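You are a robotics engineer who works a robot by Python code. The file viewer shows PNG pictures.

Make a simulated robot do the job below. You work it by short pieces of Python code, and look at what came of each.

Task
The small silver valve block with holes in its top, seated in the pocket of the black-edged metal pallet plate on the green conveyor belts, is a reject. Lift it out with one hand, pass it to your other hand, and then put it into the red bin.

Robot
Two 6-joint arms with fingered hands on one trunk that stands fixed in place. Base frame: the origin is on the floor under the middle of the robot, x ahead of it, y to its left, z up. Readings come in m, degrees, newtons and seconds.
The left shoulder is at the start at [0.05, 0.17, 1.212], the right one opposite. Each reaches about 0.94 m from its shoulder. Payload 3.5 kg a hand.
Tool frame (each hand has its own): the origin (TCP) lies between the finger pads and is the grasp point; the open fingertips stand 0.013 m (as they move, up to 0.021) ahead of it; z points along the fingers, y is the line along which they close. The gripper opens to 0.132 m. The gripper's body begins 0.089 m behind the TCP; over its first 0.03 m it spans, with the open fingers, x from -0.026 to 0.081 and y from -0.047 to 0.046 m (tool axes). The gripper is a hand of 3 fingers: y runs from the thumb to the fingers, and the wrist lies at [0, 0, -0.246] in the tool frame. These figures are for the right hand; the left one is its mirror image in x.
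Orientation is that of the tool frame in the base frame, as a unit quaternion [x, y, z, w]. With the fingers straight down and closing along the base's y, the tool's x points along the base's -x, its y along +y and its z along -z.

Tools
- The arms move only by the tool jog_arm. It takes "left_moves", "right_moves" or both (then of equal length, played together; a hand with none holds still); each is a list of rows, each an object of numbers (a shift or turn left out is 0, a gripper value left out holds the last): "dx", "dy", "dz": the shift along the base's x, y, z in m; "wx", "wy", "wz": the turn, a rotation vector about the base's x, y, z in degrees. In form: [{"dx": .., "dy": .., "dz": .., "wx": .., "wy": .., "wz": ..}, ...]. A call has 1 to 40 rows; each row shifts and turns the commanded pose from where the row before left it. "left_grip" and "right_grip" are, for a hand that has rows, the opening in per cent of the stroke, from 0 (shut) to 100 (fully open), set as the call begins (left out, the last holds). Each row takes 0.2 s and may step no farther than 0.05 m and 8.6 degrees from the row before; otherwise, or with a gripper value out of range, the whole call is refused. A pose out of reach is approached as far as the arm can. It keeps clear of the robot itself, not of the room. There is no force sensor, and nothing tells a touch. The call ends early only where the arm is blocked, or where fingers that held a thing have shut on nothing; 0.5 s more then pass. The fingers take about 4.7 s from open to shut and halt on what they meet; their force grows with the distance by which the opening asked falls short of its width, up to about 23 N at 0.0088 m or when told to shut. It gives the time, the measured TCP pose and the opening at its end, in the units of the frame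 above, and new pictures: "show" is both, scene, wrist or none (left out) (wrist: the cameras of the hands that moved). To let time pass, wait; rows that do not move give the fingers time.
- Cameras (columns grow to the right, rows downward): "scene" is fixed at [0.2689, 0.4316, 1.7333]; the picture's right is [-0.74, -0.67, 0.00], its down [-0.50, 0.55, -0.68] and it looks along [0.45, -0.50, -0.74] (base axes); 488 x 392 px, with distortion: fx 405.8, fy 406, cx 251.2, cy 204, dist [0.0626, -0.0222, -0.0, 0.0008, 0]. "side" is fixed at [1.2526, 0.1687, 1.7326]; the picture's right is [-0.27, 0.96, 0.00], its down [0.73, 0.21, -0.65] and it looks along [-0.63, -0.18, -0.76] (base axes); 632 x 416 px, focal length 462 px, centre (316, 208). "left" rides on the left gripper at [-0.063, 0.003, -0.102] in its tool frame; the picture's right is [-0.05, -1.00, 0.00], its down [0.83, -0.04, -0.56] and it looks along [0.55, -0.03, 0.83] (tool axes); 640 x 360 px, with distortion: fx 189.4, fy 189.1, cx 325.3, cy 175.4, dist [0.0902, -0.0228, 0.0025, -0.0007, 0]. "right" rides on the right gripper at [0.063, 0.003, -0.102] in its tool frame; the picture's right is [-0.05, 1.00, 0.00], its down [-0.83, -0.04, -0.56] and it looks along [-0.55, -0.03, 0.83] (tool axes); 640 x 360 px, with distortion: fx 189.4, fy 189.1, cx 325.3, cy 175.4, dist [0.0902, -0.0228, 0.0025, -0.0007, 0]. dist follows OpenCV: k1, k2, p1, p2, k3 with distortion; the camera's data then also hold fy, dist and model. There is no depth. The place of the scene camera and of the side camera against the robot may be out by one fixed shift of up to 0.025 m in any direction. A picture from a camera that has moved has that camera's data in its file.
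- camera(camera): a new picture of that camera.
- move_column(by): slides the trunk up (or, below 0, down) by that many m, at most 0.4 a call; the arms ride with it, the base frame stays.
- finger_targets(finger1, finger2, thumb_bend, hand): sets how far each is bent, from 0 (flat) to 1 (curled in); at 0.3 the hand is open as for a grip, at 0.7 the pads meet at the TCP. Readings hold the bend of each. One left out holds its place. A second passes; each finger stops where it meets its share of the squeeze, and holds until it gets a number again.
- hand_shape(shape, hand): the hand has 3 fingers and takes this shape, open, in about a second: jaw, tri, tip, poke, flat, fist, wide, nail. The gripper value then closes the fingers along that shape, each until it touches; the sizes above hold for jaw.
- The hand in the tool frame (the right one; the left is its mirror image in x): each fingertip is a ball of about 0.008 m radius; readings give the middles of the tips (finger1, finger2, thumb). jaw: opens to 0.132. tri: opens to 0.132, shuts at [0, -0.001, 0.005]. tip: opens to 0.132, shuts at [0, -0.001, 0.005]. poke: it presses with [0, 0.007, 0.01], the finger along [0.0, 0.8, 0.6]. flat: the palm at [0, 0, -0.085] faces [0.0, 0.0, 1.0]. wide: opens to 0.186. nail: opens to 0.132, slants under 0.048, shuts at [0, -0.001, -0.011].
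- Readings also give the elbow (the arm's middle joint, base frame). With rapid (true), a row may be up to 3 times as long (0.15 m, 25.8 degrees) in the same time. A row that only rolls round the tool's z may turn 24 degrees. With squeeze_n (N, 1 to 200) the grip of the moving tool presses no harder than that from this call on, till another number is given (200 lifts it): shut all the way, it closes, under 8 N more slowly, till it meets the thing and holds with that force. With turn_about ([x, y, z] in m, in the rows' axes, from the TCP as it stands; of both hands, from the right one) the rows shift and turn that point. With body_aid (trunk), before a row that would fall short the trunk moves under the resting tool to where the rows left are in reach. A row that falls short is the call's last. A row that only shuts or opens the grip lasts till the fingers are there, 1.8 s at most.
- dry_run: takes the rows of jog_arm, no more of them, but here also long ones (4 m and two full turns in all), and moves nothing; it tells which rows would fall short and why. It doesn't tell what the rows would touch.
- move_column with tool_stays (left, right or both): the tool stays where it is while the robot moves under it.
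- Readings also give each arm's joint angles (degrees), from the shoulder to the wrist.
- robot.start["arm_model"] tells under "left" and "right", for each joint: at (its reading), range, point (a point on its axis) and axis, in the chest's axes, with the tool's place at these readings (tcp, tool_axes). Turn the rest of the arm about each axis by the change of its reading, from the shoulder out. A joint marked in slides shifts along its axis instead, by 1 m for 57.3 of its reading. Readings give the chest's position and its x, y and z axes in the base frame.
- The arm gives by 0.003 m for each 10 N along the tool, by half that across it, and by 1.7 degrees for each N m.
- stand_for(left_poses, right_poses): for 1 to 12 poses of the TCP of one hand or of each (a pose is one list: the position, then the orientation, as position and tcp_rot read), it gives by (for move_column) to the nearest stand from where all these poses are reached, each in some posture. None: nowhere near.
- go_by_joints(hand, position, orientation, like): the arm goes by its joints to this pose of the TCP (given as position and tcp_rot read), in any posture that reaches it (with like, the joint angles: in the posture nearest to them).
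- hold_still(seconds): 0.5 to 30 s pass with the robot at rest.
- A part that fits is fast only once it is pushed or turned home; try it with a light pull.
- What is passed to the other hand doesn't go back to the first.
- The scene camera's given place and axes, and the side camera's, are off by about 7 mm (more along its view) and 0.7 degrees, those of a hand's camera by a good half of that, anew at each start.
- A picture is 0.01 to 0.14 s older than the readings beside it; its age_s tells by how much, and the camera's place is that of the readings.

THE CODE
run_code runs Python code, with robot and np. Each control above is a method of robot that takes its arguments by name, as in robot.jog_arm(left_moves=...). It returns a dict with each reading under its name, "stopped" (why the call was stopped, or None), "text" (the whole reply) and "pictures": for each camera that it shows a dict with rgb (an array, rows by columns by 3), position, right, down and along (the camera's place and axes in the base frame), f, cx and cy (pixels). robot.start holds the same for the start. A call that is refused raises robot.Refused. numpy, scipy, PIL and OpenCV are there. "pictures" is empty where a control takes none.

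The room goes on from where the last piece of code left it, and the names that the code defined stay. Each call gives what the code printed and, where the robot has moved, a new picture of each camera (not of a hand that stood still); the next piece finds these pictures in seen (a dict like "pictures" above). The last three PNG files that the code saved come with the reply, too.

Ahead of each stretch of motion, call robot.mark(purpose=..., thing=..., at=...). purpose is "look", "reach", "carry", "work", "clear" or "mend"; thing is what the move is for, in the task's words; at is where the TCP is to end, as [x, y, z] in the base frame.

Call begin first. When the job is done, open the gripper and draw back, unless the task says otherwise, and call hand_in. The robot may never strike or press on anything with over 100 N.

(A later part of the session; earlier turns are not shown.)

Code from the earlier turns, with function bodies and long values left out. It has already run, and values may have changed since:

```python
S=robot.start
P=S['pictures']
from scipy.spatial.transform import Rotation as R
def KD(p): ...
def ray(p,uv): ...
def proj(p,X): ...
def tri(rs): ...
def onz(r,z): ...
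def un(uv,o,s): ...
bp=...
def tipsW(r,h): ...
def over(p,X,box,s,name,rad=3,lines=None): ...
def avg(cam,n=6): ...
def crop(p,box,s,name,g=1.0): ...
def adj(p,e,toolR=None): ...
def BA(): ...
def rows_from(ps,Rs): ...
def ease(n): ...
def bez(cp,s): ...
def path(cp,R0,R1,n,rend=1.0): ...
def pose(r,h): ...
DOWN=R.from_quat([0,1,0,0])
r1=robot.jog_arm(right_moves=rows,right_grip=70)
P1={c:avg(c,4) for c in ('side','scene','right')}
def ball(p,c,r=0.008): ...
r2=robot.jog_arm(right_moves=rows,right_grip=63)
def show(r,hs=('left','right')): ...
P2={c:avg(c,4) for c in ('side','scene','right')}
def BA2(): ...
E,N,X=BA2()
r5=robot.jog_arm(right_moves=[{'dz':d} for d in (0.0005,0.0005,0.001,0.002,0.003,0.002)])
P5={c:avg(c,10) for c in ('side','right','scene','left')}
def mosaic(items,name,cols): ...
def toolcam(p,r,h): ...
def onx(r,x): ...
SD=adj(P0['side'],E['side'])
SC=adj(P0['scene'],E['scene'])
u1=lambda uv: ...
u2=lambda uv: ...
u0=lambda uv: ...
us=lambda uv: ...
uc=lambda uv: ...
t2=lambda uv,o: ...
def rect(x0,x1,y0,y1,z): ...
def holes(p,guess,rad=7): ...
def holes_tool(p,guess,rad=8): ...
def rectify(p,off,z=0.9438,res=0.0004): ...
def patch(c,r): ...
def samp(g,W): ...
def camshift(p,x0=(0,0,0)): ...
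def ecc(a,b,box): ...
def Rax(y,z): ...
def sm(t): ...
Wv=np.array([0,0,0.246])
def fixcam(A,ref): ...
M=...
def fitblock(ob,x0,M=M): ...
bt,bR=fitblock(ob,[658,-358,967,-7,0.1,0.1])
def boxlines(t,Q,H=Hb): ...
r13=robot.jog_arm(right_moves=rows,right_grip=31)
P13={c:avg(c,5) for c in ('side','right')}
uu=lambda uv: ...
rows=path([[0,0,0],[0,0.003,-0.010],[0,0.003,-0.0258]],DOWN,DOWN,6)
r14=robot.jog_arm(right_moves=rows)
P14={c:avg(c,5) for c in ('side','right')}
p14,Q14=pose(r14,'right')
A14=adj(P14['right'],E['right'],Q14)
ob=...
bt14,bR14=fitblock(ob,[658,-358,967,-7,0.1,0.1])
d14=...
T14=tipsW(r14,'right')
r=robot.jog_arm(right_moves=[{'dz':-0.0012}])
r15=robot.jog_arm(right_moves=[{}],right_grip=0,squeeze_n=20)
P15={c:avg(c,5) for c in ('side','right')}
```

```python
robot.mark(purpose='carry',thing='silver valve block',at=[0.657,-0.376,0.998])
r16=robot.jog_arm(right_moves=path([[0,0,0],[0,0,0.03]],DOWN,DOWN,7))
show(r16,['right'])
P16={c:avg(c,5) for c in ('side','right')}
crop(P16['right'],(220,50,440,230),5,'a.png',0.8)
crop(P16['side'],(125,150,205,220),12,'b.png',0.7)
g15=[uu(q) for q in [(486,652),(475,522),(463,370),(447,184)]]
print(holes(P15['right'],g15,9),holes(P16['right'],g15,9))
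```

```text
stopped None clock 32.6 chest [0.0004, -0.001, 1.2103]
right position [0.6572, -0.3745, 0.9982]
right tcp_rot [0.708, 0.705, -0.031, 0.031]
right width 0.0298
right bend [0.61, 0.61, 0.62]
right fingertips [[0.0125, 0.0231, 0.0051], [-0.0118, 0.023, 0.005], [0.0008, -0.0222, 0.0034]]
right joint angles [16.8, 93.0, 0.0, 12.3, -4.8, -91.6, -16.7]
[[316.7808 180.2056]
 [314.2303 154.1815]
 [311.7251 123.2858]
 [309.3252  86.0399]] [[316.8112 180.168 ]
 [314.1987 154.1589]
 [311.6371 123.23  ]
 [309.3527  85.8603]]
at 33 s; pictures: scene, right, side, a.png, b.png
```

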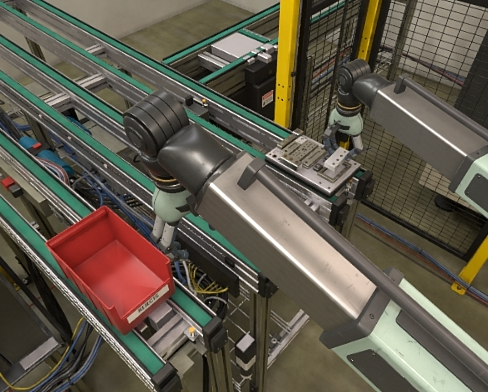

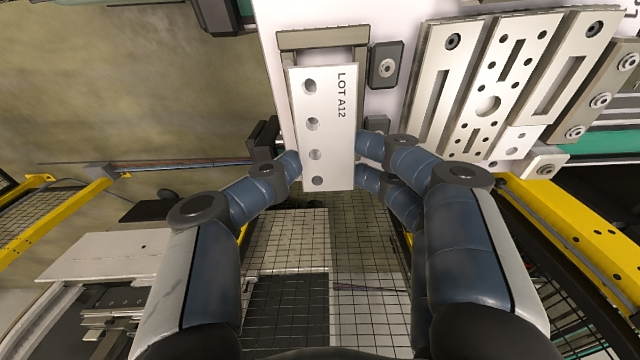

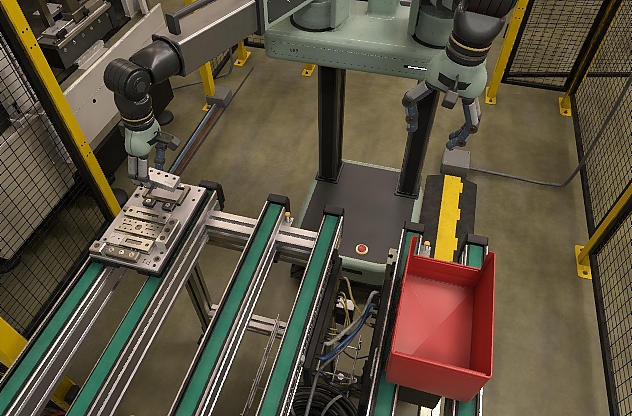

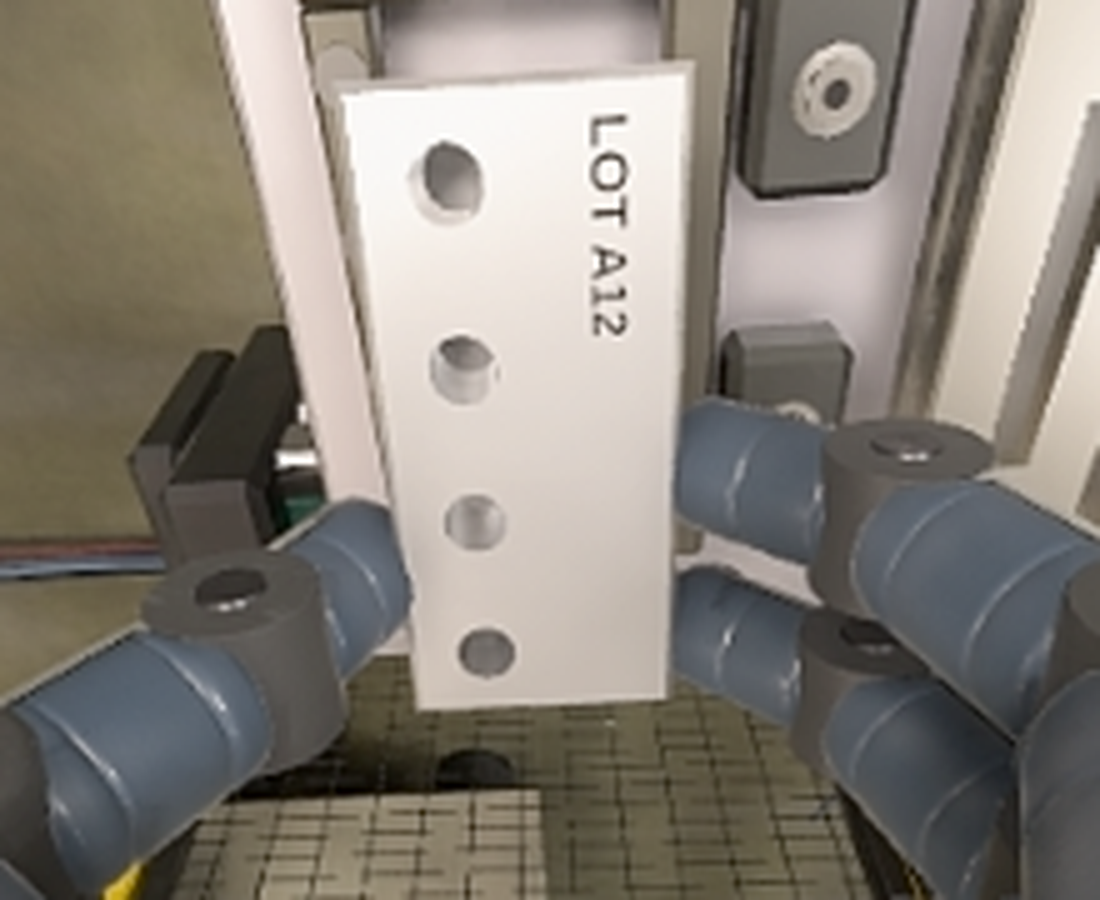

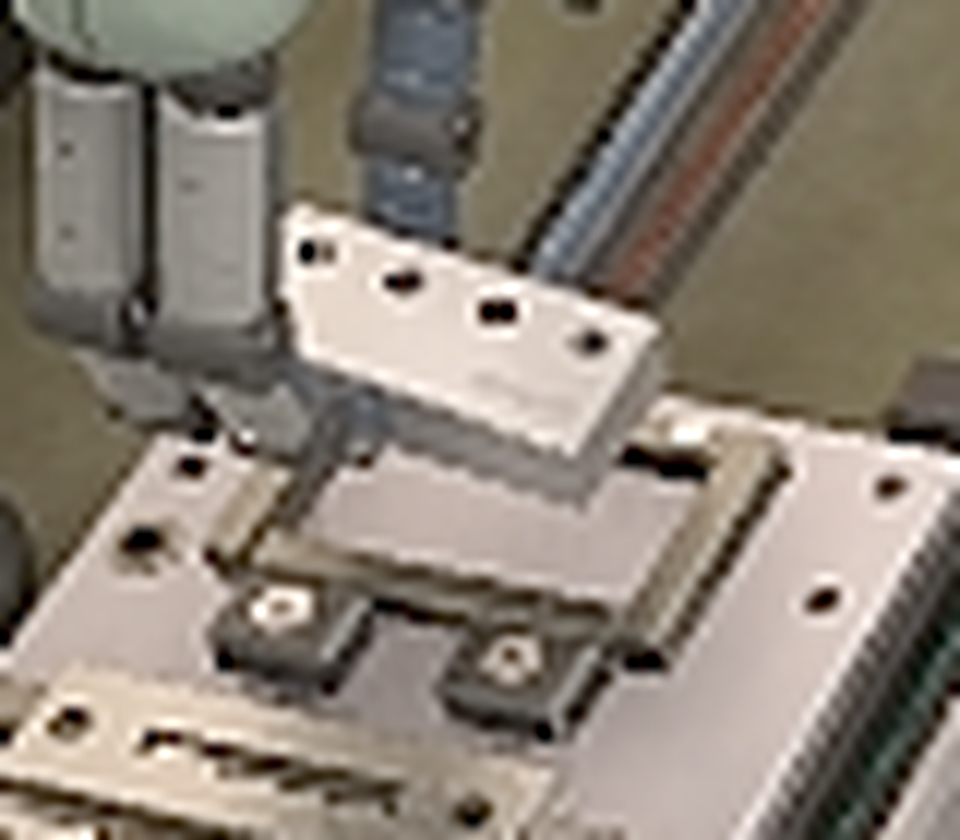

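```python
p16,Q16=pose(r16,'right'); A16=adj(P16['right'],E['right'],Q16)
H=holes(P16['right'],g15,9)
ob=[(A16,k,h) for k,h in zip(('h1','h2','h3','h4'),g15)]+[(A16,'c1',uu((417,711))),(A16,'c4',uu((668,698))),(A16,'c2',uu((331,84))),(A16,'c3',uu((695,61)))]
bt16,bR16=fitblock(ob,[658,-358,997,-7,0.1,0.1])
bT=Q16.inv().apply(bt16-p16); bQ=Q16.inv()*bR16
print('tips in block',bR16.inv().apply(tipsW(r16,'right')-bt16))
ph=np.radians(72); xb=np.array([np.sin(ph),0,np.cos(ph)]); zb=np.array([0,-1.,0]); BH=R.from_matrix(np.c_[xb,np.cross(zb,xb),zb])
bH=np.array([0.61,-0.03,1.22])
RH=BH*bQ.inv(); HR=bH-RH.apply(bT)
LH=Rax(-xb,zb); gL=np.array([0,0.016,-0.0146]); GL=bH+BH.apply(gL); HL=GL-zb*0.045
print(HR,GL,HL)
pl,Ql=pose(r16,'left')
def swing(p0,Q0,p1,Q1,n,lift=0.,t0=0.):
    t=np.linspace(0,1,n+1); s=sm((t-t0)/(1-t0))
    z0,z1=Q0.apply([0,0,1]),Q1.apply([0,0,1]); ax=np.cross(z0,z1); w=ax/np.linalg.norm(ax)*np.arccos(z0@z1)
    roll=((R.from_rotvec(w)*Q0).inv()*Q1).as_rotvec()
    Rs=[R.from_rotvec(w*a)*Q0*R.from_rotvec(roll*a) for a in s]
    w0,w1=p0-Q0.apply(Wv),p1-Q1.apply(Wv); L=np.array([0,0,lift])
    return [w0+L*sm(tt/0.45)+(w1-w0-L)*a+Q.apply(Wv) for tt,a,Q in zip(t,s,Rs)],Rs
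psR,RsR=swing(p16,Q16,HR,RH,22,0.03); psL,RsL=swing(pl,Ql,HL,LH,22)
print(np.c_[psR,psL])
rowsR=rows_from(psR,RsR); rowsL=rows_from(psL,RsL)
print(max(np.linalg.norm([q['wx'],q['wy'],q['wz']]) for q in rowsL+rowsR))
print(robot.dry_run(left_moves=rowsL+[{'dy':-0.045}],right_moves=rowsR+[{}])['text'])
# bin pose check
def binR(beta,head): return R.from_rotvec([0,-beta,0],degrees=True)*R.from_rotvec([0,0,head],degrees=True)*DOWN
for beta,head,x in [(16,80,0.807),(17,80,0.812),(18,78,0.815)]:
    LB=binR(beta,head); PB=np.array([x,0.246,0.947]); up=PB+[-0.03,0,0.15]
    ps,Rs=swing(GL,LH,up,LB,16)
    rr=rows_from([pl,GL],[Ql,LH])[:0]+rows_from(psL[::2],RsL[::2])+[{'dy':-0.045}]+rows_from(ps,Rs)+rows_from([up,(up+PB)/2,PB],[LB]*3)
    print(beta,head,np.linalg.norm(PB-LB.apply(Wv)-[0.05,0.17,1.211]),robot.dry_run(left_moves=rr)['text'])
```

```text
[ 656.5077 -356.8721  999.0132   -8.4241    1.3964   -0.5107] 0.4650342707450932
tips in block [[ 0.0241 -0.0045 -0.0071]
 [ 0.0241 -0.0287 -0.0085]
 [-0.0212 -0.0164 -0.0073]]
[ 0.6162 -0.0266  1.2038] [ 0.6051 -0.0154  1.2352] [0.6051 0.0296 1.2352]
[[ 0.6572 -0.3745  0.9982  0.6077  0.1901  1.2029]
 [ 0.657  -0.3715  0.9983  0.6077  0.1883  1.2019]
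 [ 0.6563 -0.3628  0.9987  0.6076  0.1832  1.1991]
 [ 0.6552 -0.3489  0.9995  0.6076  0.1751  1.195 ]
 [ 0.6537 -0.3306  1.001   0.6075  0.1644  1.1901]
 [ 0.6519 -0.3083  1.0036  0.6074  0.1517  1.1851]
 [ 0.6499 -0.2829  1.0077  0.6072  0.1374  1.1805]
 [ 0.6476 -0.2552  1.0135  0.6071  0.1222  1.1768]
 [ 0.6451 -0.2261  1.0212  0.6069  0.1066  1.1745]
 [ 0.6425 -0.1967  1.0306  0.6068  0.0912  1.1739]
 [ 0.6398 -0.1679  1.0416  0.6066  0.0767  1.1751]
 [ 0.637  -0.1407  1.0547  0.6064  0.0635  1.178 ]
 [ 0.6342 -0.1158  1.0702  0.6062  0.0522  1.1825]
 [ 0.6315 -0.0939  1.0875  0.6061  0.0429  1.1883]
 [ 0.6288 -0.0753  1.1059  0.6059  0.0358  1.195 ]
 [ 0.6263 -0.0602  1.1245  0.6057  0.0309  1.2022]
 [ 0.6239 -0.0486  1.1427  0.6056  0.028   1.2095]
 [ 0.6218 -0.04    1.1595  0.6054  0.0267  1.2164]
 [ 0.6199 -0.0341  1.1743  0.6053  0.0267  1.2227]
 [ 0.6184 -0.0303  1.1867  0.6052  0.0274  1.2279]
 [ 0.6172 -0.0281  1.1959  0.6051  0.0284  1.2318]
 [ 0.6165 -0.027   1.2018  0.6051  0.0293  1.2343]
 [ 0.6162 -0.0266  1.2038  0.6051  0.0296  1.2352]]
7.786676330871842
every row is in reach
left fingertips at the last pose, as now bent (base frame): [[0.575, -0.02, 1.214], [0.568, -0.02, 1.236], [0.639, -0.019, 1.247]]
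right fingertips at the last pose, as now bent (base frame): [[0.634, -0.023, 1.224], [0.641, -0.022, 1.201], [0.595, -0.022, 1.198]]
16 80 0.6939172583875236 every row is in reach
left fingertips at the last pose, as now bent (base frame): [[0.777, 0.265, 0.934], [0.773, 0.241, 0.933], [0.842, 0.241, 0.953]]
17 80 0.6948439870000318 every row is in reach
left fingertips at the last pose, as now bent (base frame): [[0.782, 0.265, 0.934], [0.778, 0.241, 0.932], [0.847, 0.241, 0.954]]
18 78 0.6938114692541572 every row is in reach
left fingertips at the last pose, as now bent (base frame): [[0.786, 0.266, 0.933], [0.781, 0.242, 0.931], [0.85, 0.239, 0.955]]
at 33 s; pictures: scene, side
```

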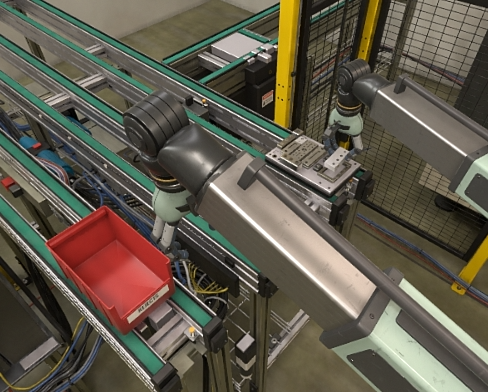

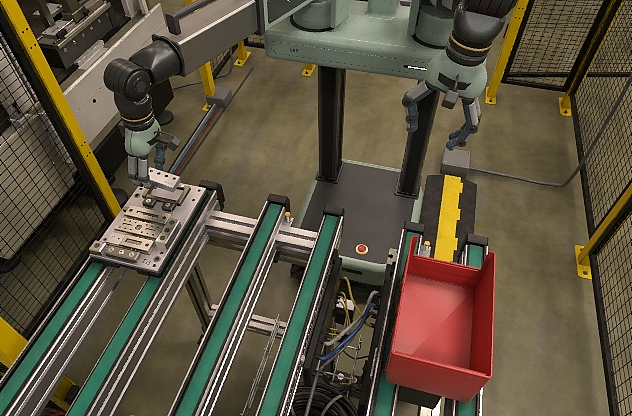

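```python
robot.mark(purpose='carry',thing='silver valve block',at=HR.tolist())
r17=robot.jog_arm(left_moves=rowsL,right_moves=rowsR)
show(r17)
P17={c:avg(c,5) for c in ('side','right','left')}
print(holes(P17['right'],g15,9))
pr,Qr=pose(r17,'right'); pl,Ql=pose(r17,'left')
bt17=pr+Qr.apply(bT); bR17=Qr*bQ
TL=tipsW(r17,'left'); TR=tipsW(r17,'right')
AL=P17['left']; AR=adj(P17['right'],E['right'],Qr); AS=adj(P17['side'],E['side'])
over(AL,None,(190,50,460,240),4,'a.png',lines=boxlines(bt17,bR17)+[ball(AL,c) for c in np.r_[TL,TR]])
over(AR,None,(190,20,460,240),4,'b.png',lines=boxlines(bt17,bR17)[:1]+[ball(AR,c) for c in TL])
u,v=proj(AS,[0.6,0.0,1.22])[0].astype(int); sb=(u-60,v-45,u+60,v+45); print(sb)
over(AS,np.r_[TL,TR],sb,9,'c.png',lines=boxlines(bt17,bR17))
```

```text
stopped None clock 38.3 chest [0.0004, -0.0008, 1.2103]
left position [0.6061, 0.0308, 1.2358]
left tcp_rot [-0.415, 0.574, -0.57, -0.416]
left width 0.0545
left bend [0.54, 0.54, 0.53]
left fingertips [[-0.0123, 0.0355, 0.0049], [0.012, 0.035, 0.0052], [0.0006, -0.0375, 0.0037]]
left joint angles [10.8, 92.6, 0.0, 8.4, 90.3, -101.0, 164.5]
right position [0.6167, -0.0268, 1.2069]
right tcp_rot [0.404, 0.551, 0.593, -0.426]
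right width 0.0298
right bend [0.61, 0.61, 0.62]
right fingertips [[0.0125, 0.0231, 0.0051], [-0.0118, 0.023, 0.005], [0.0008, -0.0222, 0.0034]]
right joint angles [10.3, 87.9, 0.0, 8.8, 93.4, -99.9, -19.6]
[[316.8167 180.2167]
 [314.4985 154.1954]
 [312.1439 123.9281]
 [308.8711  86.483 ]]
(np.int64(266), np.int64(59), np.int64(386), np.int64(149))
at 38 s; pictures: scene, right, left, side, a.png, b.png, c.png
```

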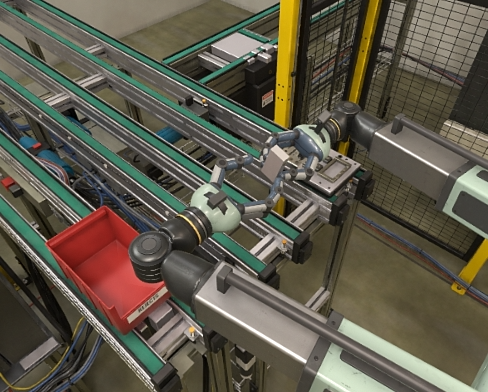

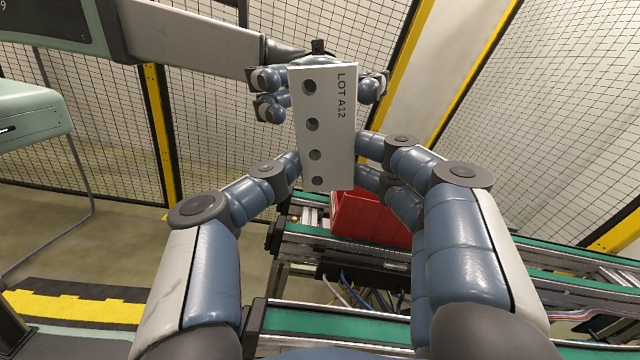

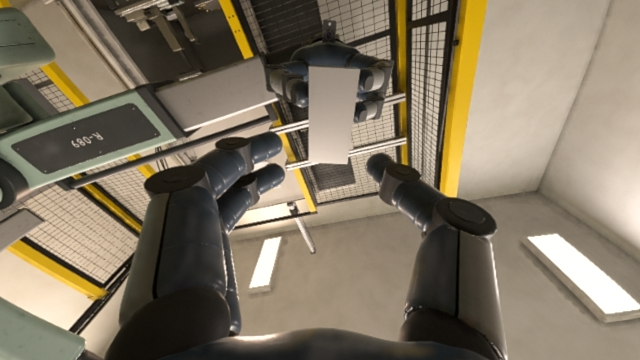

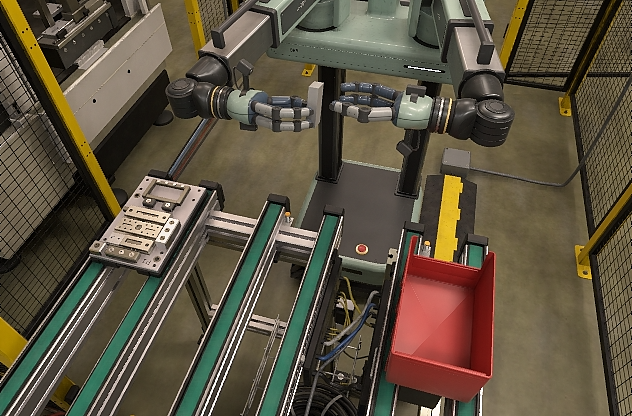

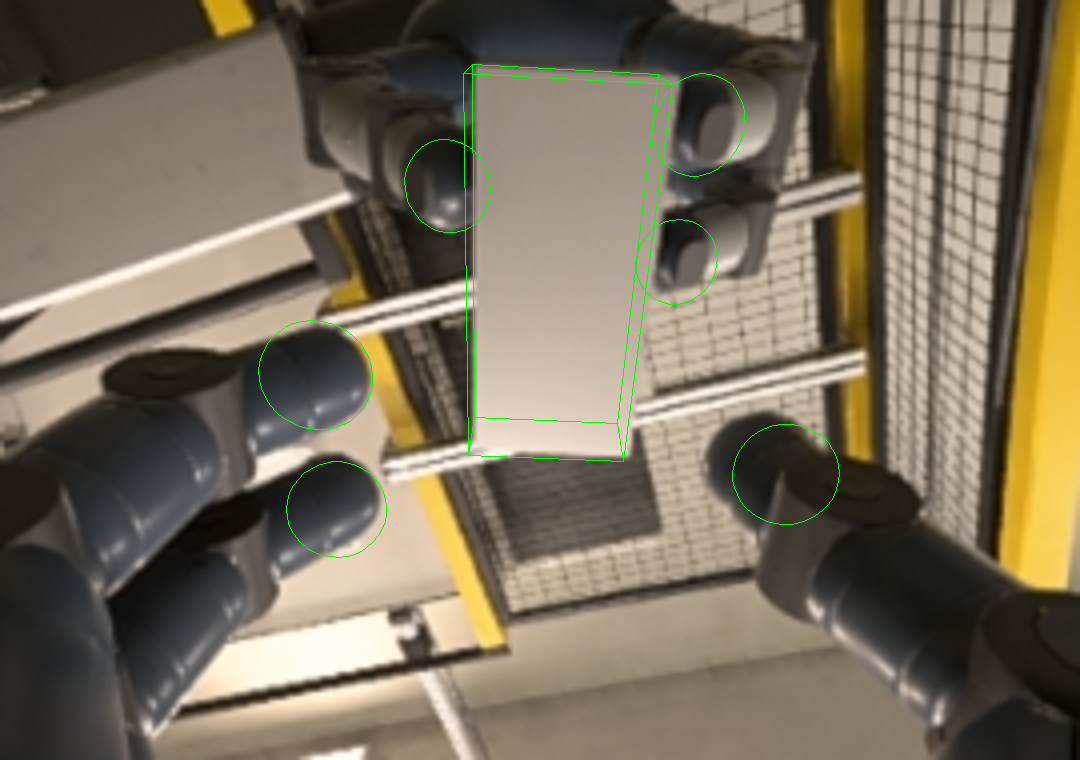

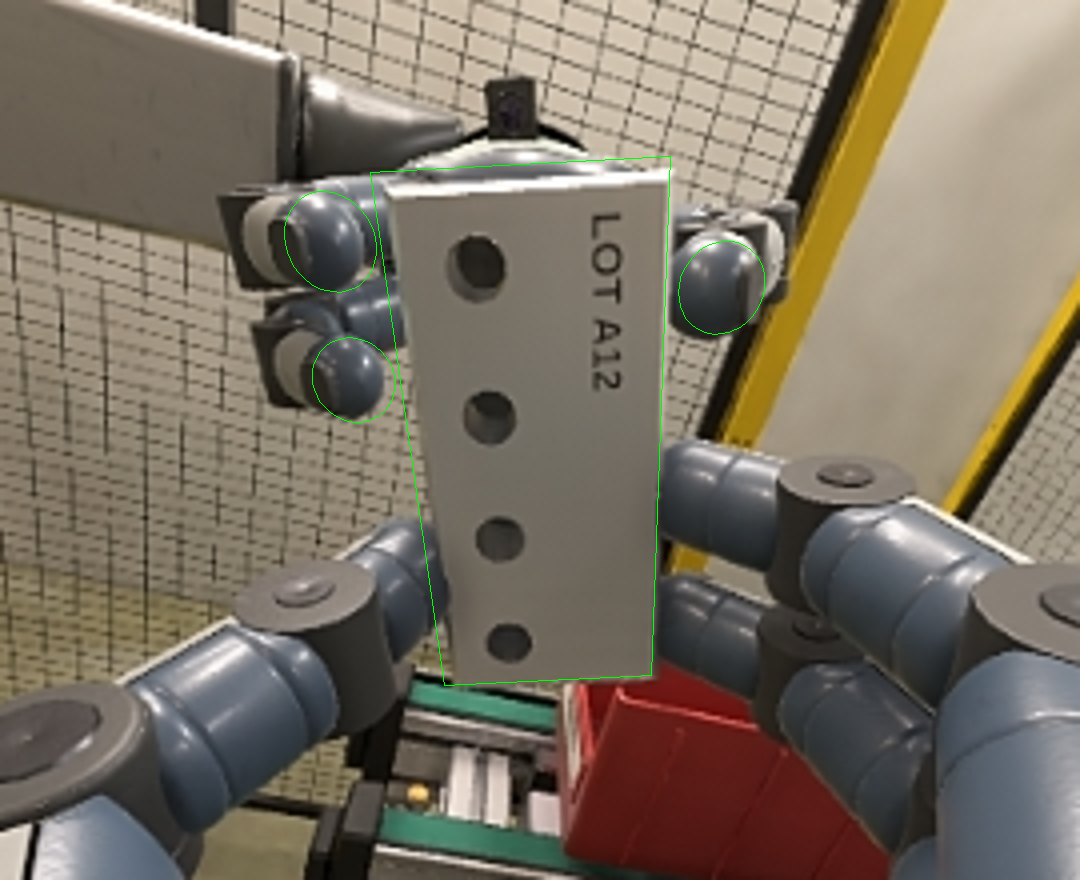

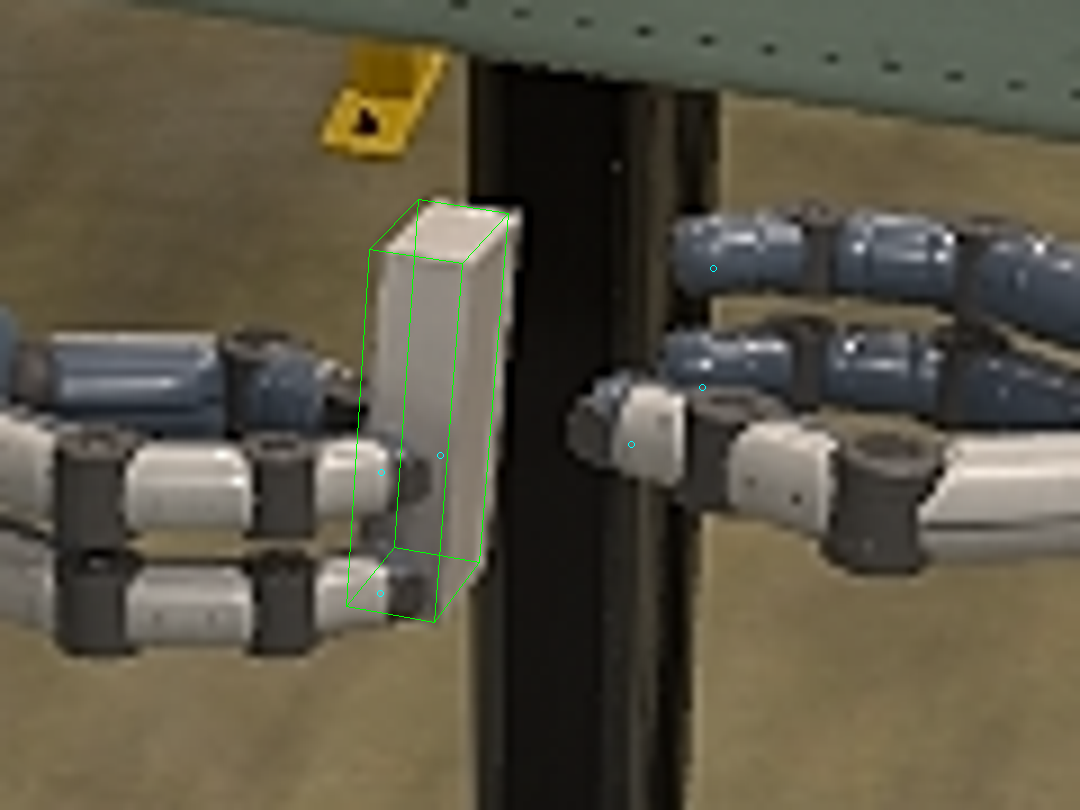

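```python
def camR(p): return R.from_matrix(np.c_[p['right'],p['down'],p['along']])
def mount(p,r,h):
    t,Q=pose(r,h); return Q.inv().apply(p['position']-t),Q.inv()*camR(p)
for p_,r_ in [(P['right'],S),(P1['right'],r1),(P2['right'],r2),(P13['right'],r13),(P14['right'],r14),(P16['right'],r16),(P17['right'],r17)]: print('R',mount(p_,r_,'right')[0],mount(p_,r_,'right')[1].as_rotvec(degrees=True))
for p_,r_ in [(P['left'],S),(P5['left'],r5),(P17['left'],r17)]: print('L',mount(p_,r_,'left')[0],mount(p_,r_,'left')[1].as_rotvec(degrees=True))
MT={'right':(np.array([0.063,0.003,-0.102]),mount(P2['right'],r2,'right')[1]),'left':(np.array([-0.063,0.003,-0.102]),mount(P['left'],S,'left')[1])}
def tcpfrom(p,h):
    Q=camR(p)*MT[h][1].inv(); return p['position']-Q.apply(MT[h][0]),Q
prc,Qrc=tcpfrom(P17['right'],'right'); plc,Qlc=tcpfrom(P17['left'],'left'); print(prc,pr,plc,pl)
ur=lambda uv:un(uv,(190,20),4); ul=lambda uv:un(uv,(190,50),4)
ob=[(AR,k,h) for k,h in zip(('h1','h2','h3','h4'),holes(P17['right'],g15,9))]+[(AR,'c1',ur((453,686))),(AR,'c4',ur((654,677))),(AR,'c2',ur((386,187))),(AR,'c3',ur((670,170)))]
bt17,bR17=fitblock(ob,np.r_[bt17*1000,bR17.as_rotvec(degrees=True)])
TL=plc+Qlc.apply(np.array(r17['left_fingertips'])); TR=prc+Qrc.apply(np.array(r17['right_fingertips']))
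print('left tips in block',bR17.inv().apply(TL-bt17)); print('right tips in block',bR17.inv().apply(TR-bt17))
for c,uv in zip(TL,[(345,378),(323,240),(716,288)]):
    o,d=ray(AR,ur(uv)); print('seen',bR17.inv().apply(o+d*((c-o)@d)-bt17))
print((bR17.inv()*Qlc).as_matrix())
```

```text
R [ 0.0623  0.0031 -0.1006] [-25.8636 -27.2283  90.123 ]
R [ 0.0629  0.0048 -0.1013] [-25.9316 -27.0978  90.1793]
R [ 0.0629  0.0041 -0.1014] [-25.8599 -27.0837  90.0846]
R [ 0.0635  0.0034 -0.1019] [-25.9156 -27.3973  90.0665]
R [ 0.0632  0.0037 -0.1017] [-25.9151 -27.3816  90.038 ]
R [ 0.0628  0.0026 -0.1025] [-25.8599 -27.2189  89.9867]
R [ 0.062   0.0037 -0.1019] [-25.9596 -27.4611  89.9798]
L [-0.0629  0.003  -0.1027] [-25.9707  27.2492 -89.8739]
L [-0.0628  0.003  -0.1026] [-25.9644  27.2517 -89.8743]
L [-0.0613  0.0044 -0.1004] [-25.8759  27.2642 -89.9048]
[ 0.6175 -0.027   1.2055] [ 0.6167 -0.0268  1.2069] [0.6044 0.0292 1.2369] [0.6061 0.0308 1.2358]
[ 611.6739  -28.8186 1222.1146   88.302   -14.3016   13.7845] 0.574250734873246
left tips in block [[-0.0381  0.0048 -0.0531]
 [-0.0376  0.0291 -0.0523]
 [ 0.0349  0.0178 -0.054 ]]
right tips in block [[ 0.0236 -0.0047 -0.0058]
 [ 0.0236 -0.0289 -0.0074]
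 [-0.0216 -0.0165 -0.006 ]]
seen [-0.0381  0.0043 -0.053 ]
seen [-0.0373  0.0282 -0.0524]
seen [ 0.0349  0.0167 -0.0539]
[[-0.0006 -1.     -0.0012]
 [ 0.9998 -0.0006 -0.0194]
 [ 0.0194 -0.0012  0.9998]]
at 38 s; pictures: none, as the robot has not moved
```

```python
d=bR17.apply([0.0019,0.0,0.043])
robot.mark(purpose='reach',thing='silver valve block',at=(plc+d).tolist())
r18=robot.jog_arm(left_moves=path([[0,0,0],d],DOWN,DOWN,6),left_grip=35)
show(r18)
def look(r):
    PP={c:avg(c,4) for c in ('side','right','left')}
    crop(PP['left'],(190,50,460,240),4,'a.png',0.6); crop(PP['right'],(190,20,460,240),4,'b.png',0.8); crop(PP['side'],(256,59,376,149),9,'c.png',0.8)
    return PP
P18=look(r18)
plc,Qlc=tcpfrom(P18['left'],'left')
print('left tips in block',bR17.inv().apply(plc+Qlc.apply(np.array(r18['left_fingertips']))-bt17))
```

```text
stopped None clock 40.0 chest [0.0004, -0.0009, 1.2103]
left position [0.6054, -0.0121, 1.2367]
left tcp_rot [-0.415, 0.574, -0.57, -0.416]
left width 0.045
left bend [0.56, 0.56, 0.56]
left fingertips [[-0.012, 0.0312, 0.0049], [0.012, 0.0315, 0.0045], [0.0011, -0.0319, 0.0035]]
left joint angles [6.6, 92.8, 0.0, 8.0, 90.1, -96.8, 164.7]
right position [0.6167, -0.0268, 1.2069]
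right tcp_rot [0.404, 0.551, 0.593, -0.426]
right width 0.0298
right bend [0.61, 0.61, 0.62]
right fingertips [[0.0125, 0.0231, 0.0051], [-0.0118, 0.023, 0.005], [0.0008, -0.0222, 0.0034]]
right joint angles [10.3, 87.9, 0.0, 8.8, 93.4, -99.9, -19.6]
left tips in block [[-0.0324  0.0051 -0.0118]
 [-0.0328  0.0291 -0.0117]
 [ 0.0307  0.0183 -0.0128]]
at 40 s; pictures: scene, left, side, a.png, b.png, c.png
```

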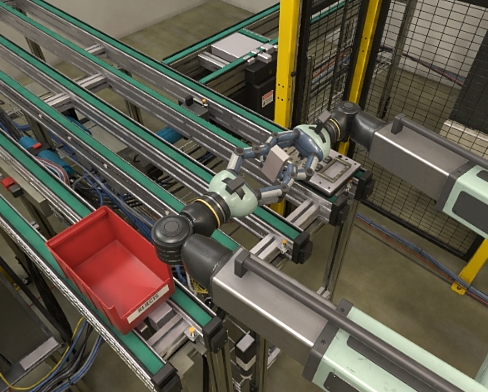

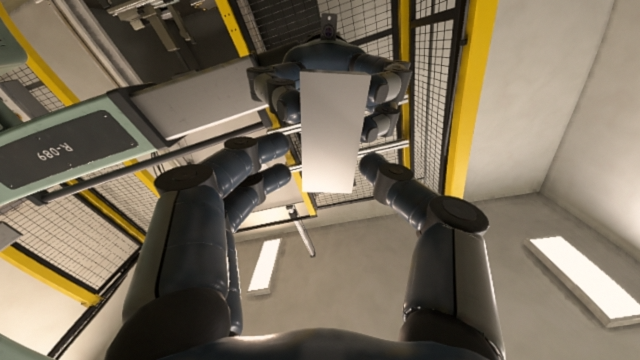

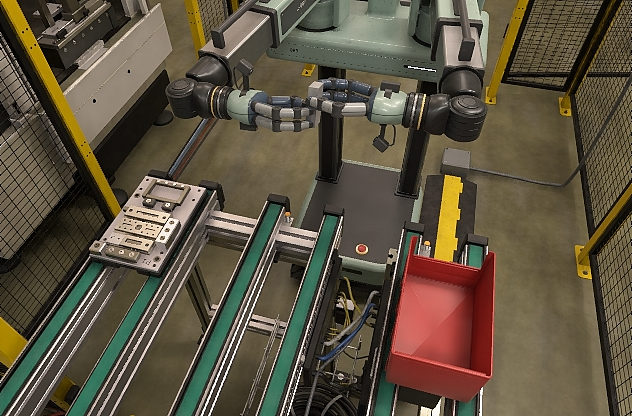

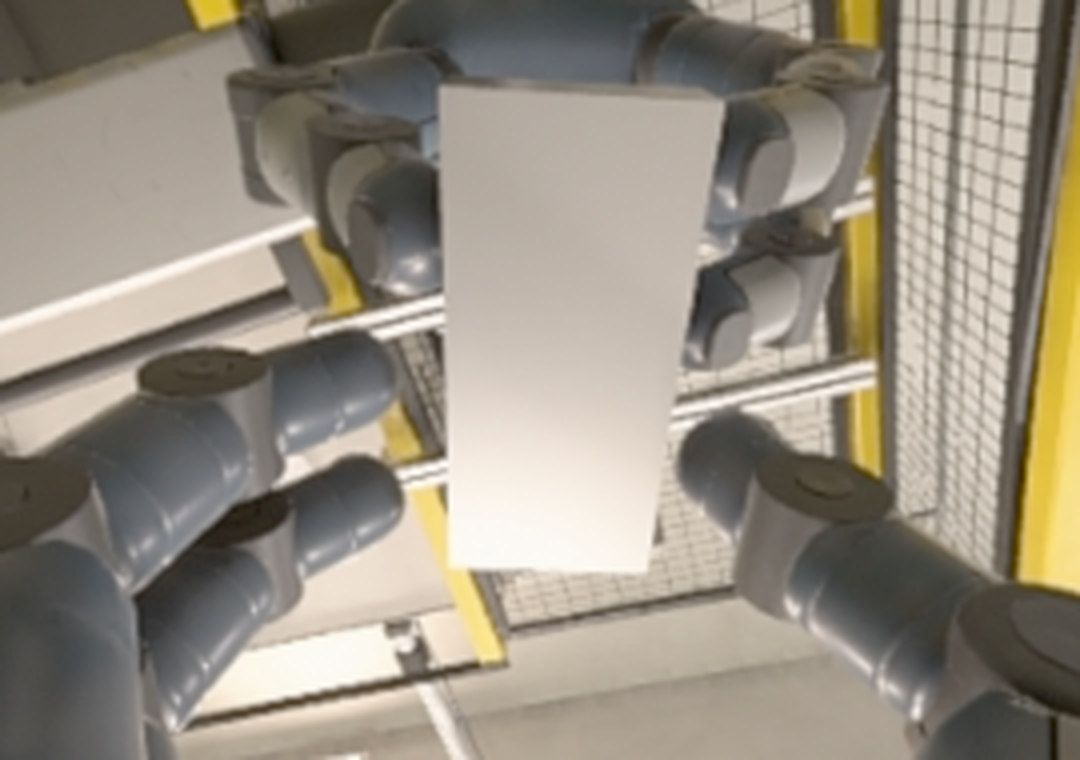

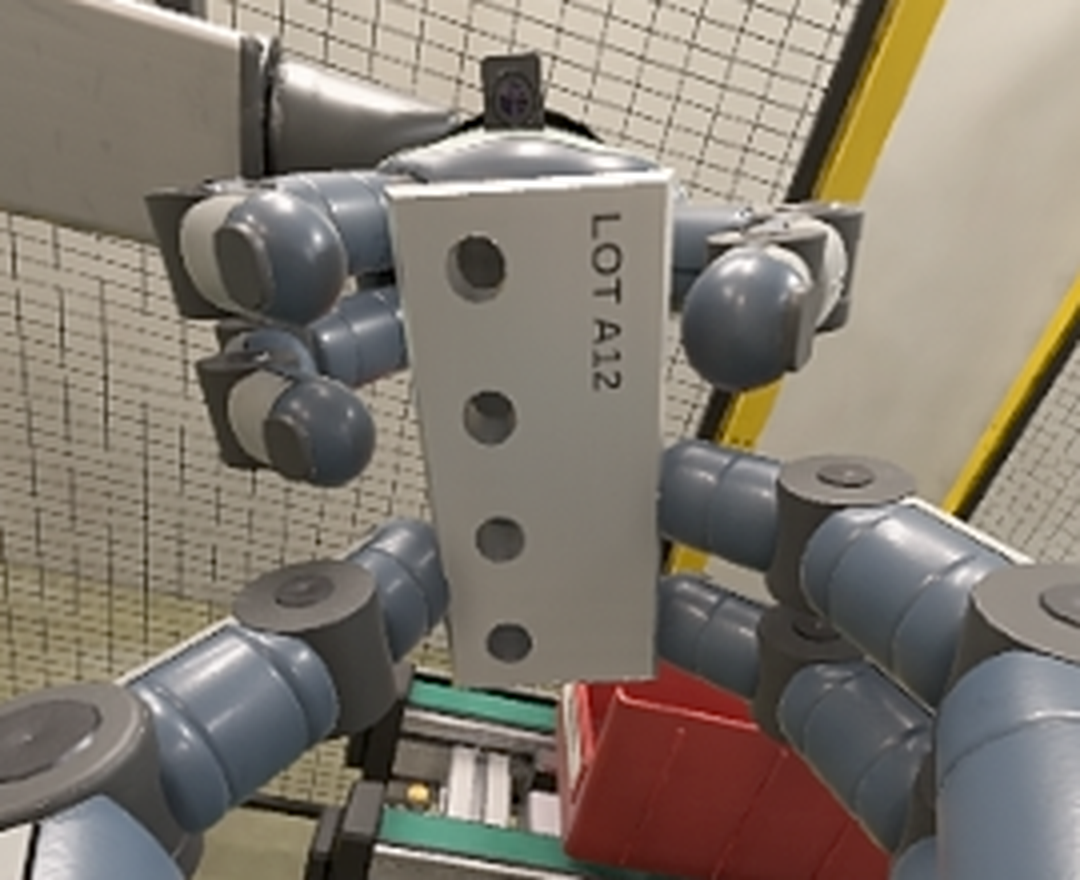

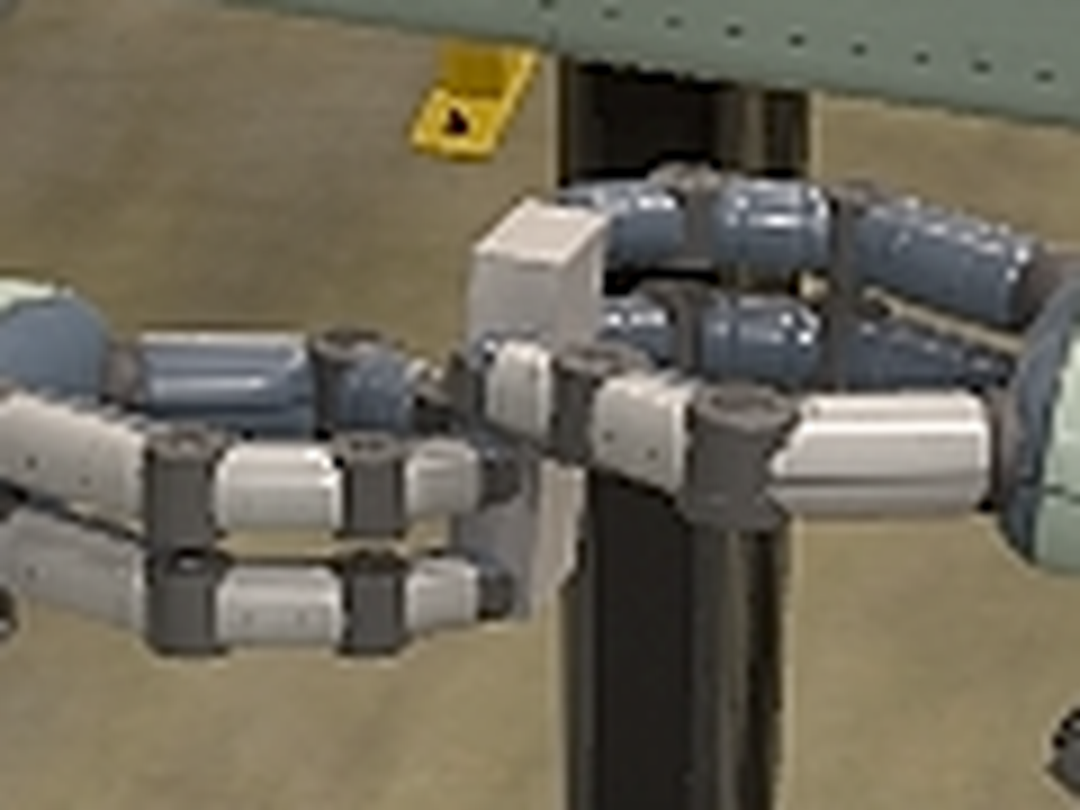

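```python
d=bR17.apply([0.0017,-0.0005,0.0018])
r19=robot.jog_arm(left_moves=[dict(dx=d[0],dy=d[1],dz=d[2])]+[{}]*5,left_grip=0,squeeze_n=20)
show(r19)
P19=look(r19)
print(holes(P19['right'],g15,9))
```

```text
stopped None clock 41.3 chest [0.0004, -0.0009, 1.2103]
left position [0.6072, -0.0136, 1.237]
left tcp_rot [-0.415, 0.574, -0.57, -0.416]
left width 0.029
left bend [0.61, 0.61, 0.61]
left fingertips [[-0.0121, 0.0229, 0.0041], [0.0122, 0.0223, 0.0051], [0.0006, -0.0223, 0.0037]]
left joint angles [6.4, 92.8, 0.0, 8.2, 90.1, -96.7, 164.7]
right position [0.6166, -0.0266, 1.2068]
right tcp_rot [0.404, 0.552, 0.592, -0.426]
right width 0.0298
right bend [0.61, 0.61, 0.62]
right fingertips [[0.0125, 0.0231, 0.0051], [-0.0118, 0.023, 0.005], [0.0008, -0.0222, 0.0034]]
right joint angles [10.3, 87.9, 0.0, 8.8, 93.4, -100.0, -19.6]
[[316.8341 180.242 ]
 [314.568  154.1117]
 [312.2606 123.8492]
 [308.7643  86.4577]]
at 41 s; pictures: scene, left, side, a.png, b.png, c.png
```

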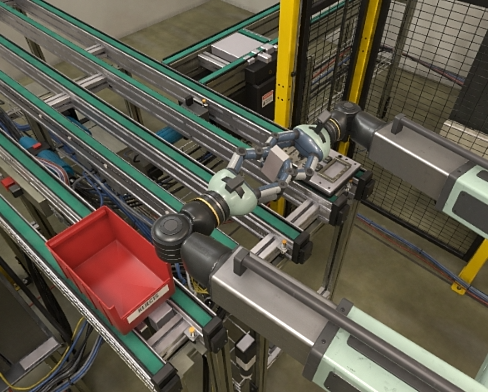

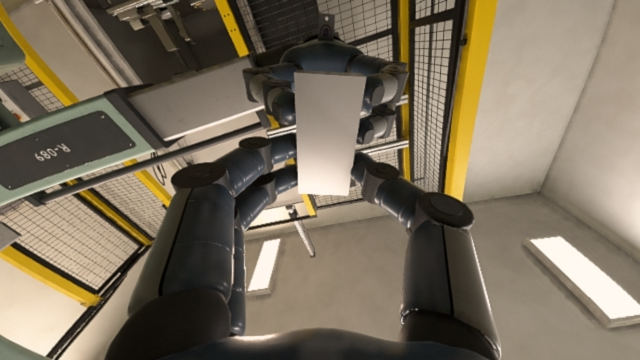

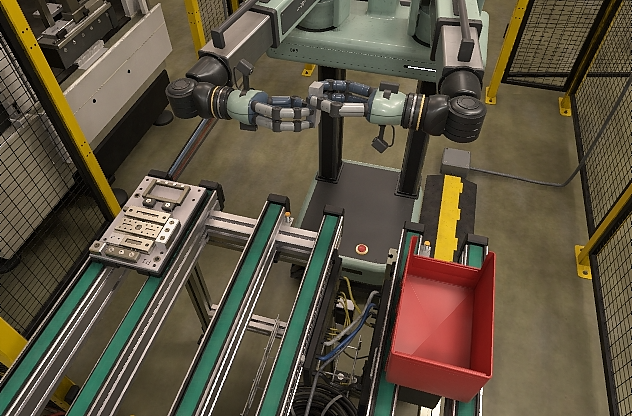

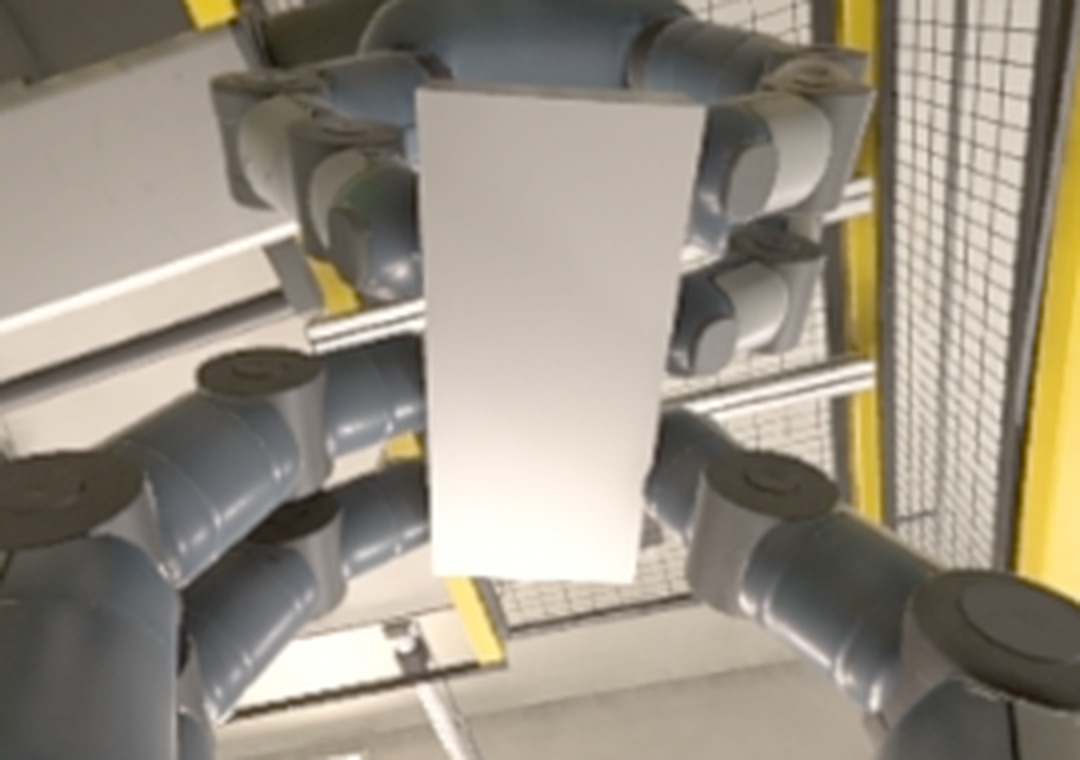

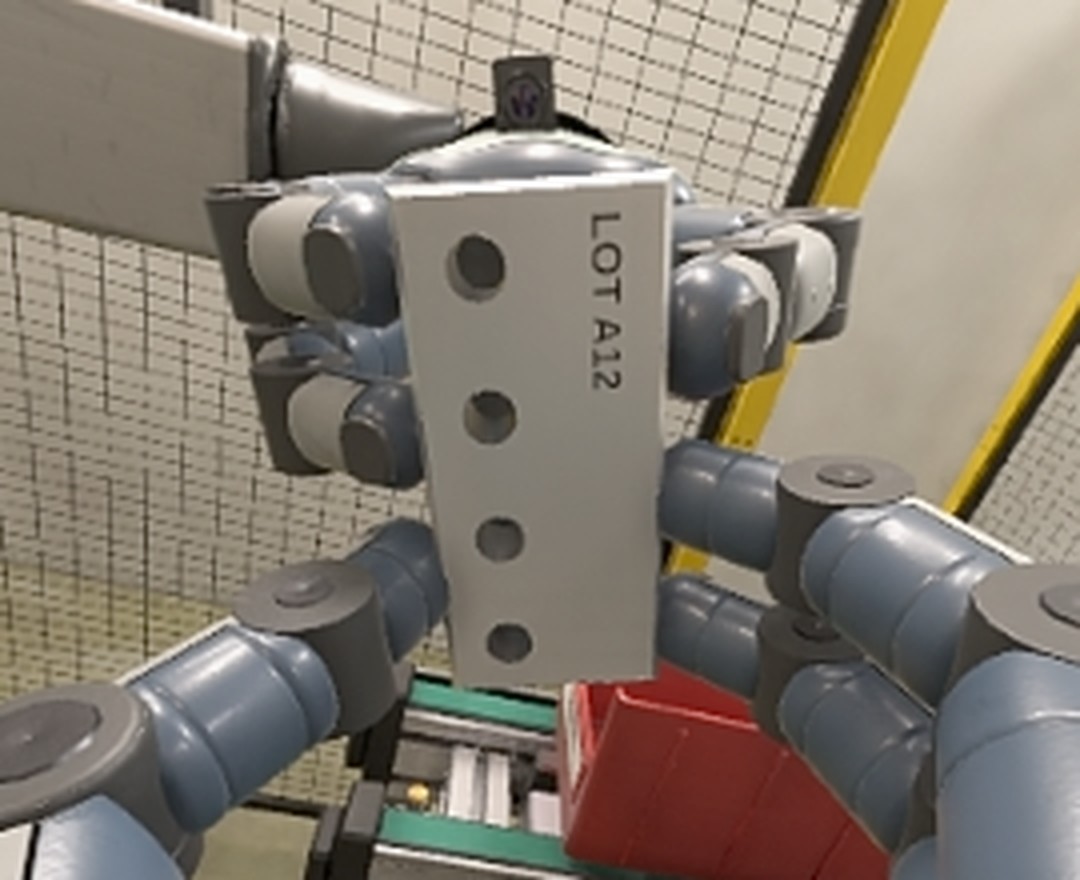

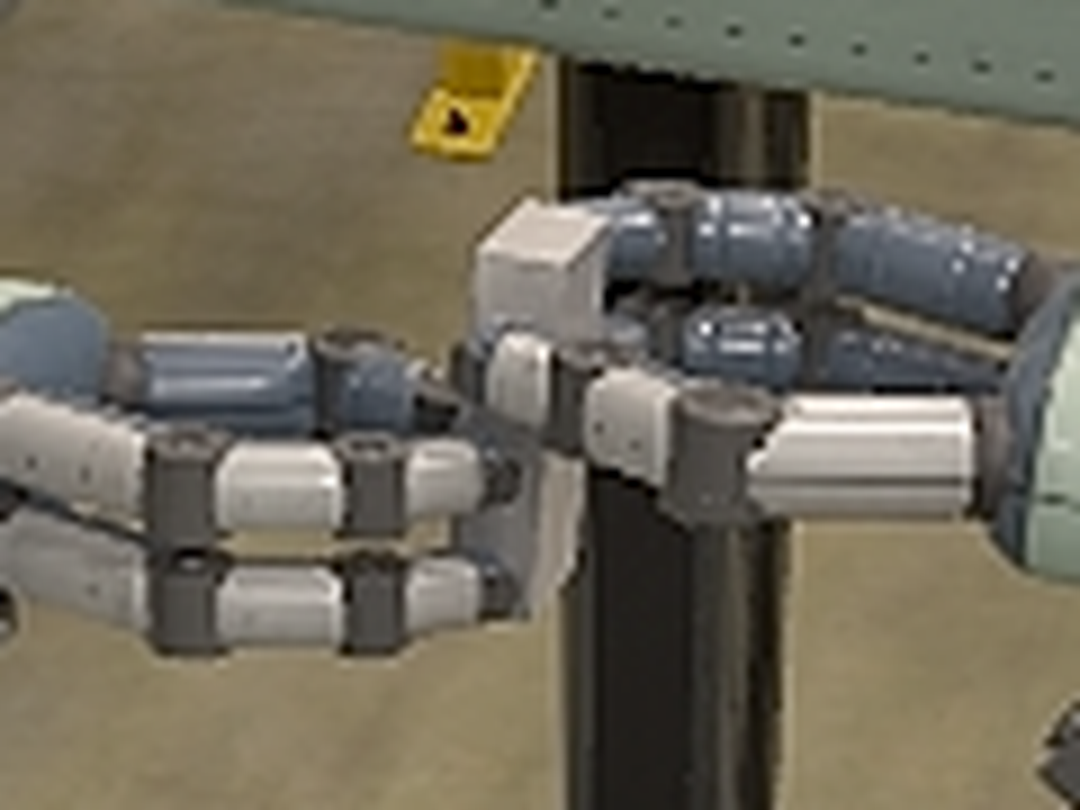

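```python
plc,Qlc=tcpfrom(P19['left'],'left'); bTl=Qlc.inv().apply(bt17-plc); bQl=Qlc.inv()*bR17; print(bTl)
pr,Qr=pose(r19,'right')
robot.mark(purpose='clear',thing='silver valve block',at=(pr+[0,-0.10,0]).tolist())
r20=robot.jog_arm(right_moves=[{}]*3+path([[0,0,0],[0,-0.10,0]],DOWN,DOWN,7),right_grip=55)
show(r20)
P20=look(r20)
# knuckles of the left hand, from the left camera
lc=dict(P20['left']); pl,Ql=tcpfrom(P20['left'],'left'); lc['position']=MT['left'][0]
for k in('right','down','along'): lc[k]=Ql.inv().apply(P20['left'][k])
print('finger pin',onx(ray(lc,(199,173)),-0.0235),'outer',onx(ray(lc,(171,180)),-0.0235),'thumb pin',onx(ray(lc,(446,205)),-0.0125),'outer',onx(ray(lc,(474,217)),-0.0125))
print(Ql.inv().apply(tri([ray(AR,ur((205,190))),ray(AS,un((826,190),(256,59),9))])[0]-pl))
for k in bp:
    if k in X: print(k,X[k])
for z in (0.92,0.925):
    print(z,[onz(ray(SD,un(a,(370,220),5)),z) for a in [(187,272),(520,343)]],[onz(ray(SC,un(a,(30,190),6)),z) for a in [(517,298),(258,475),(565,868),(870,612)]])
```

```text
[-0.0174  0.0001  0.0155]
stopped None clock 44.7 chest [0.0004, -0.001, 1.2103]
left position [0.6071, -0.0137, 1.2368]
left tcp_rot [-0.415, 0.574, -0.571, -0.415]
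left width 0.029
left bend [0.61, 0.61, 0.61]
left fingertips [[-0.0121, 0.0229, 0.0041], [0.0122, 0.0223, 0.0051], [0.0006, -0.0223, 0.0037]]
left joint angles [6.4, 92.8, 0.0, 8.2, 90.1, -96.6, 164.7]
right position [0.6155, -0.1277, 1.2055]
right tcp_rot [0.405, 0.551, 0.592, -0.426]
right width 0.0725
right bend [0.48, 0.48, 0.48]
right fingertips [[0.0122, 0.0447, 0.0049], [-0.0123, 0.0435, 0.0052], [0.0003, -0.0452, 0.004]]
right joint angles [19.9, 87.9, 0.0, 10.3, 93.2, -109.5, -19.0]
finger pin [-0.0235  0.0453 -0.0445] outer [-0.0235  0.0514 -0.0491] thumb pin [-0.0125 -0.0475 -0.0439] outer [-0.0125 -0.0544 -0.0497]
[ 0.0186  0.0562 -0.0383]
rear_top_R [0.9378 0.1944 1.0413]
rear_top_L [0.9366 0.3403 1.0422]
front_top_R [0.7089 0.1934 1.0421]
front_top_L [0.707  0.3405 1.0416]
lip_R [0.7097 0.2041 0.984 ]
lip_L [0.7085 0.3284 0.9836]
bot_front_R [0.7119 0.1982 0.9177]
0.92 [array([0.7126, 0.2019, 0.92  ]), array([0.7107, 0.3337, 0.92  ])] [array([0.935 , 0.1996, 0.92  ]), array([0.9369, 0.3187, 0.92  ]), array([0.7122, 0.3357, 0.92  ]), array([0.7102, 0.1989, 0.92  ])]
0.925 [array([0.7159, 0.2017, 0.925 ]), array([0.714 , 0.3326, 0.925 ])] [array([0.9309, 0.2011, 0.925 ]), array([0.9327, 0.3195, 0.925 ]), array([0.7095, 0.3364, 0.925 ]), array([0.7074, 0.2003, 0.925 ])]
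at 45 s; pictures: scene, right, side, a.png, b.png, c.png
```

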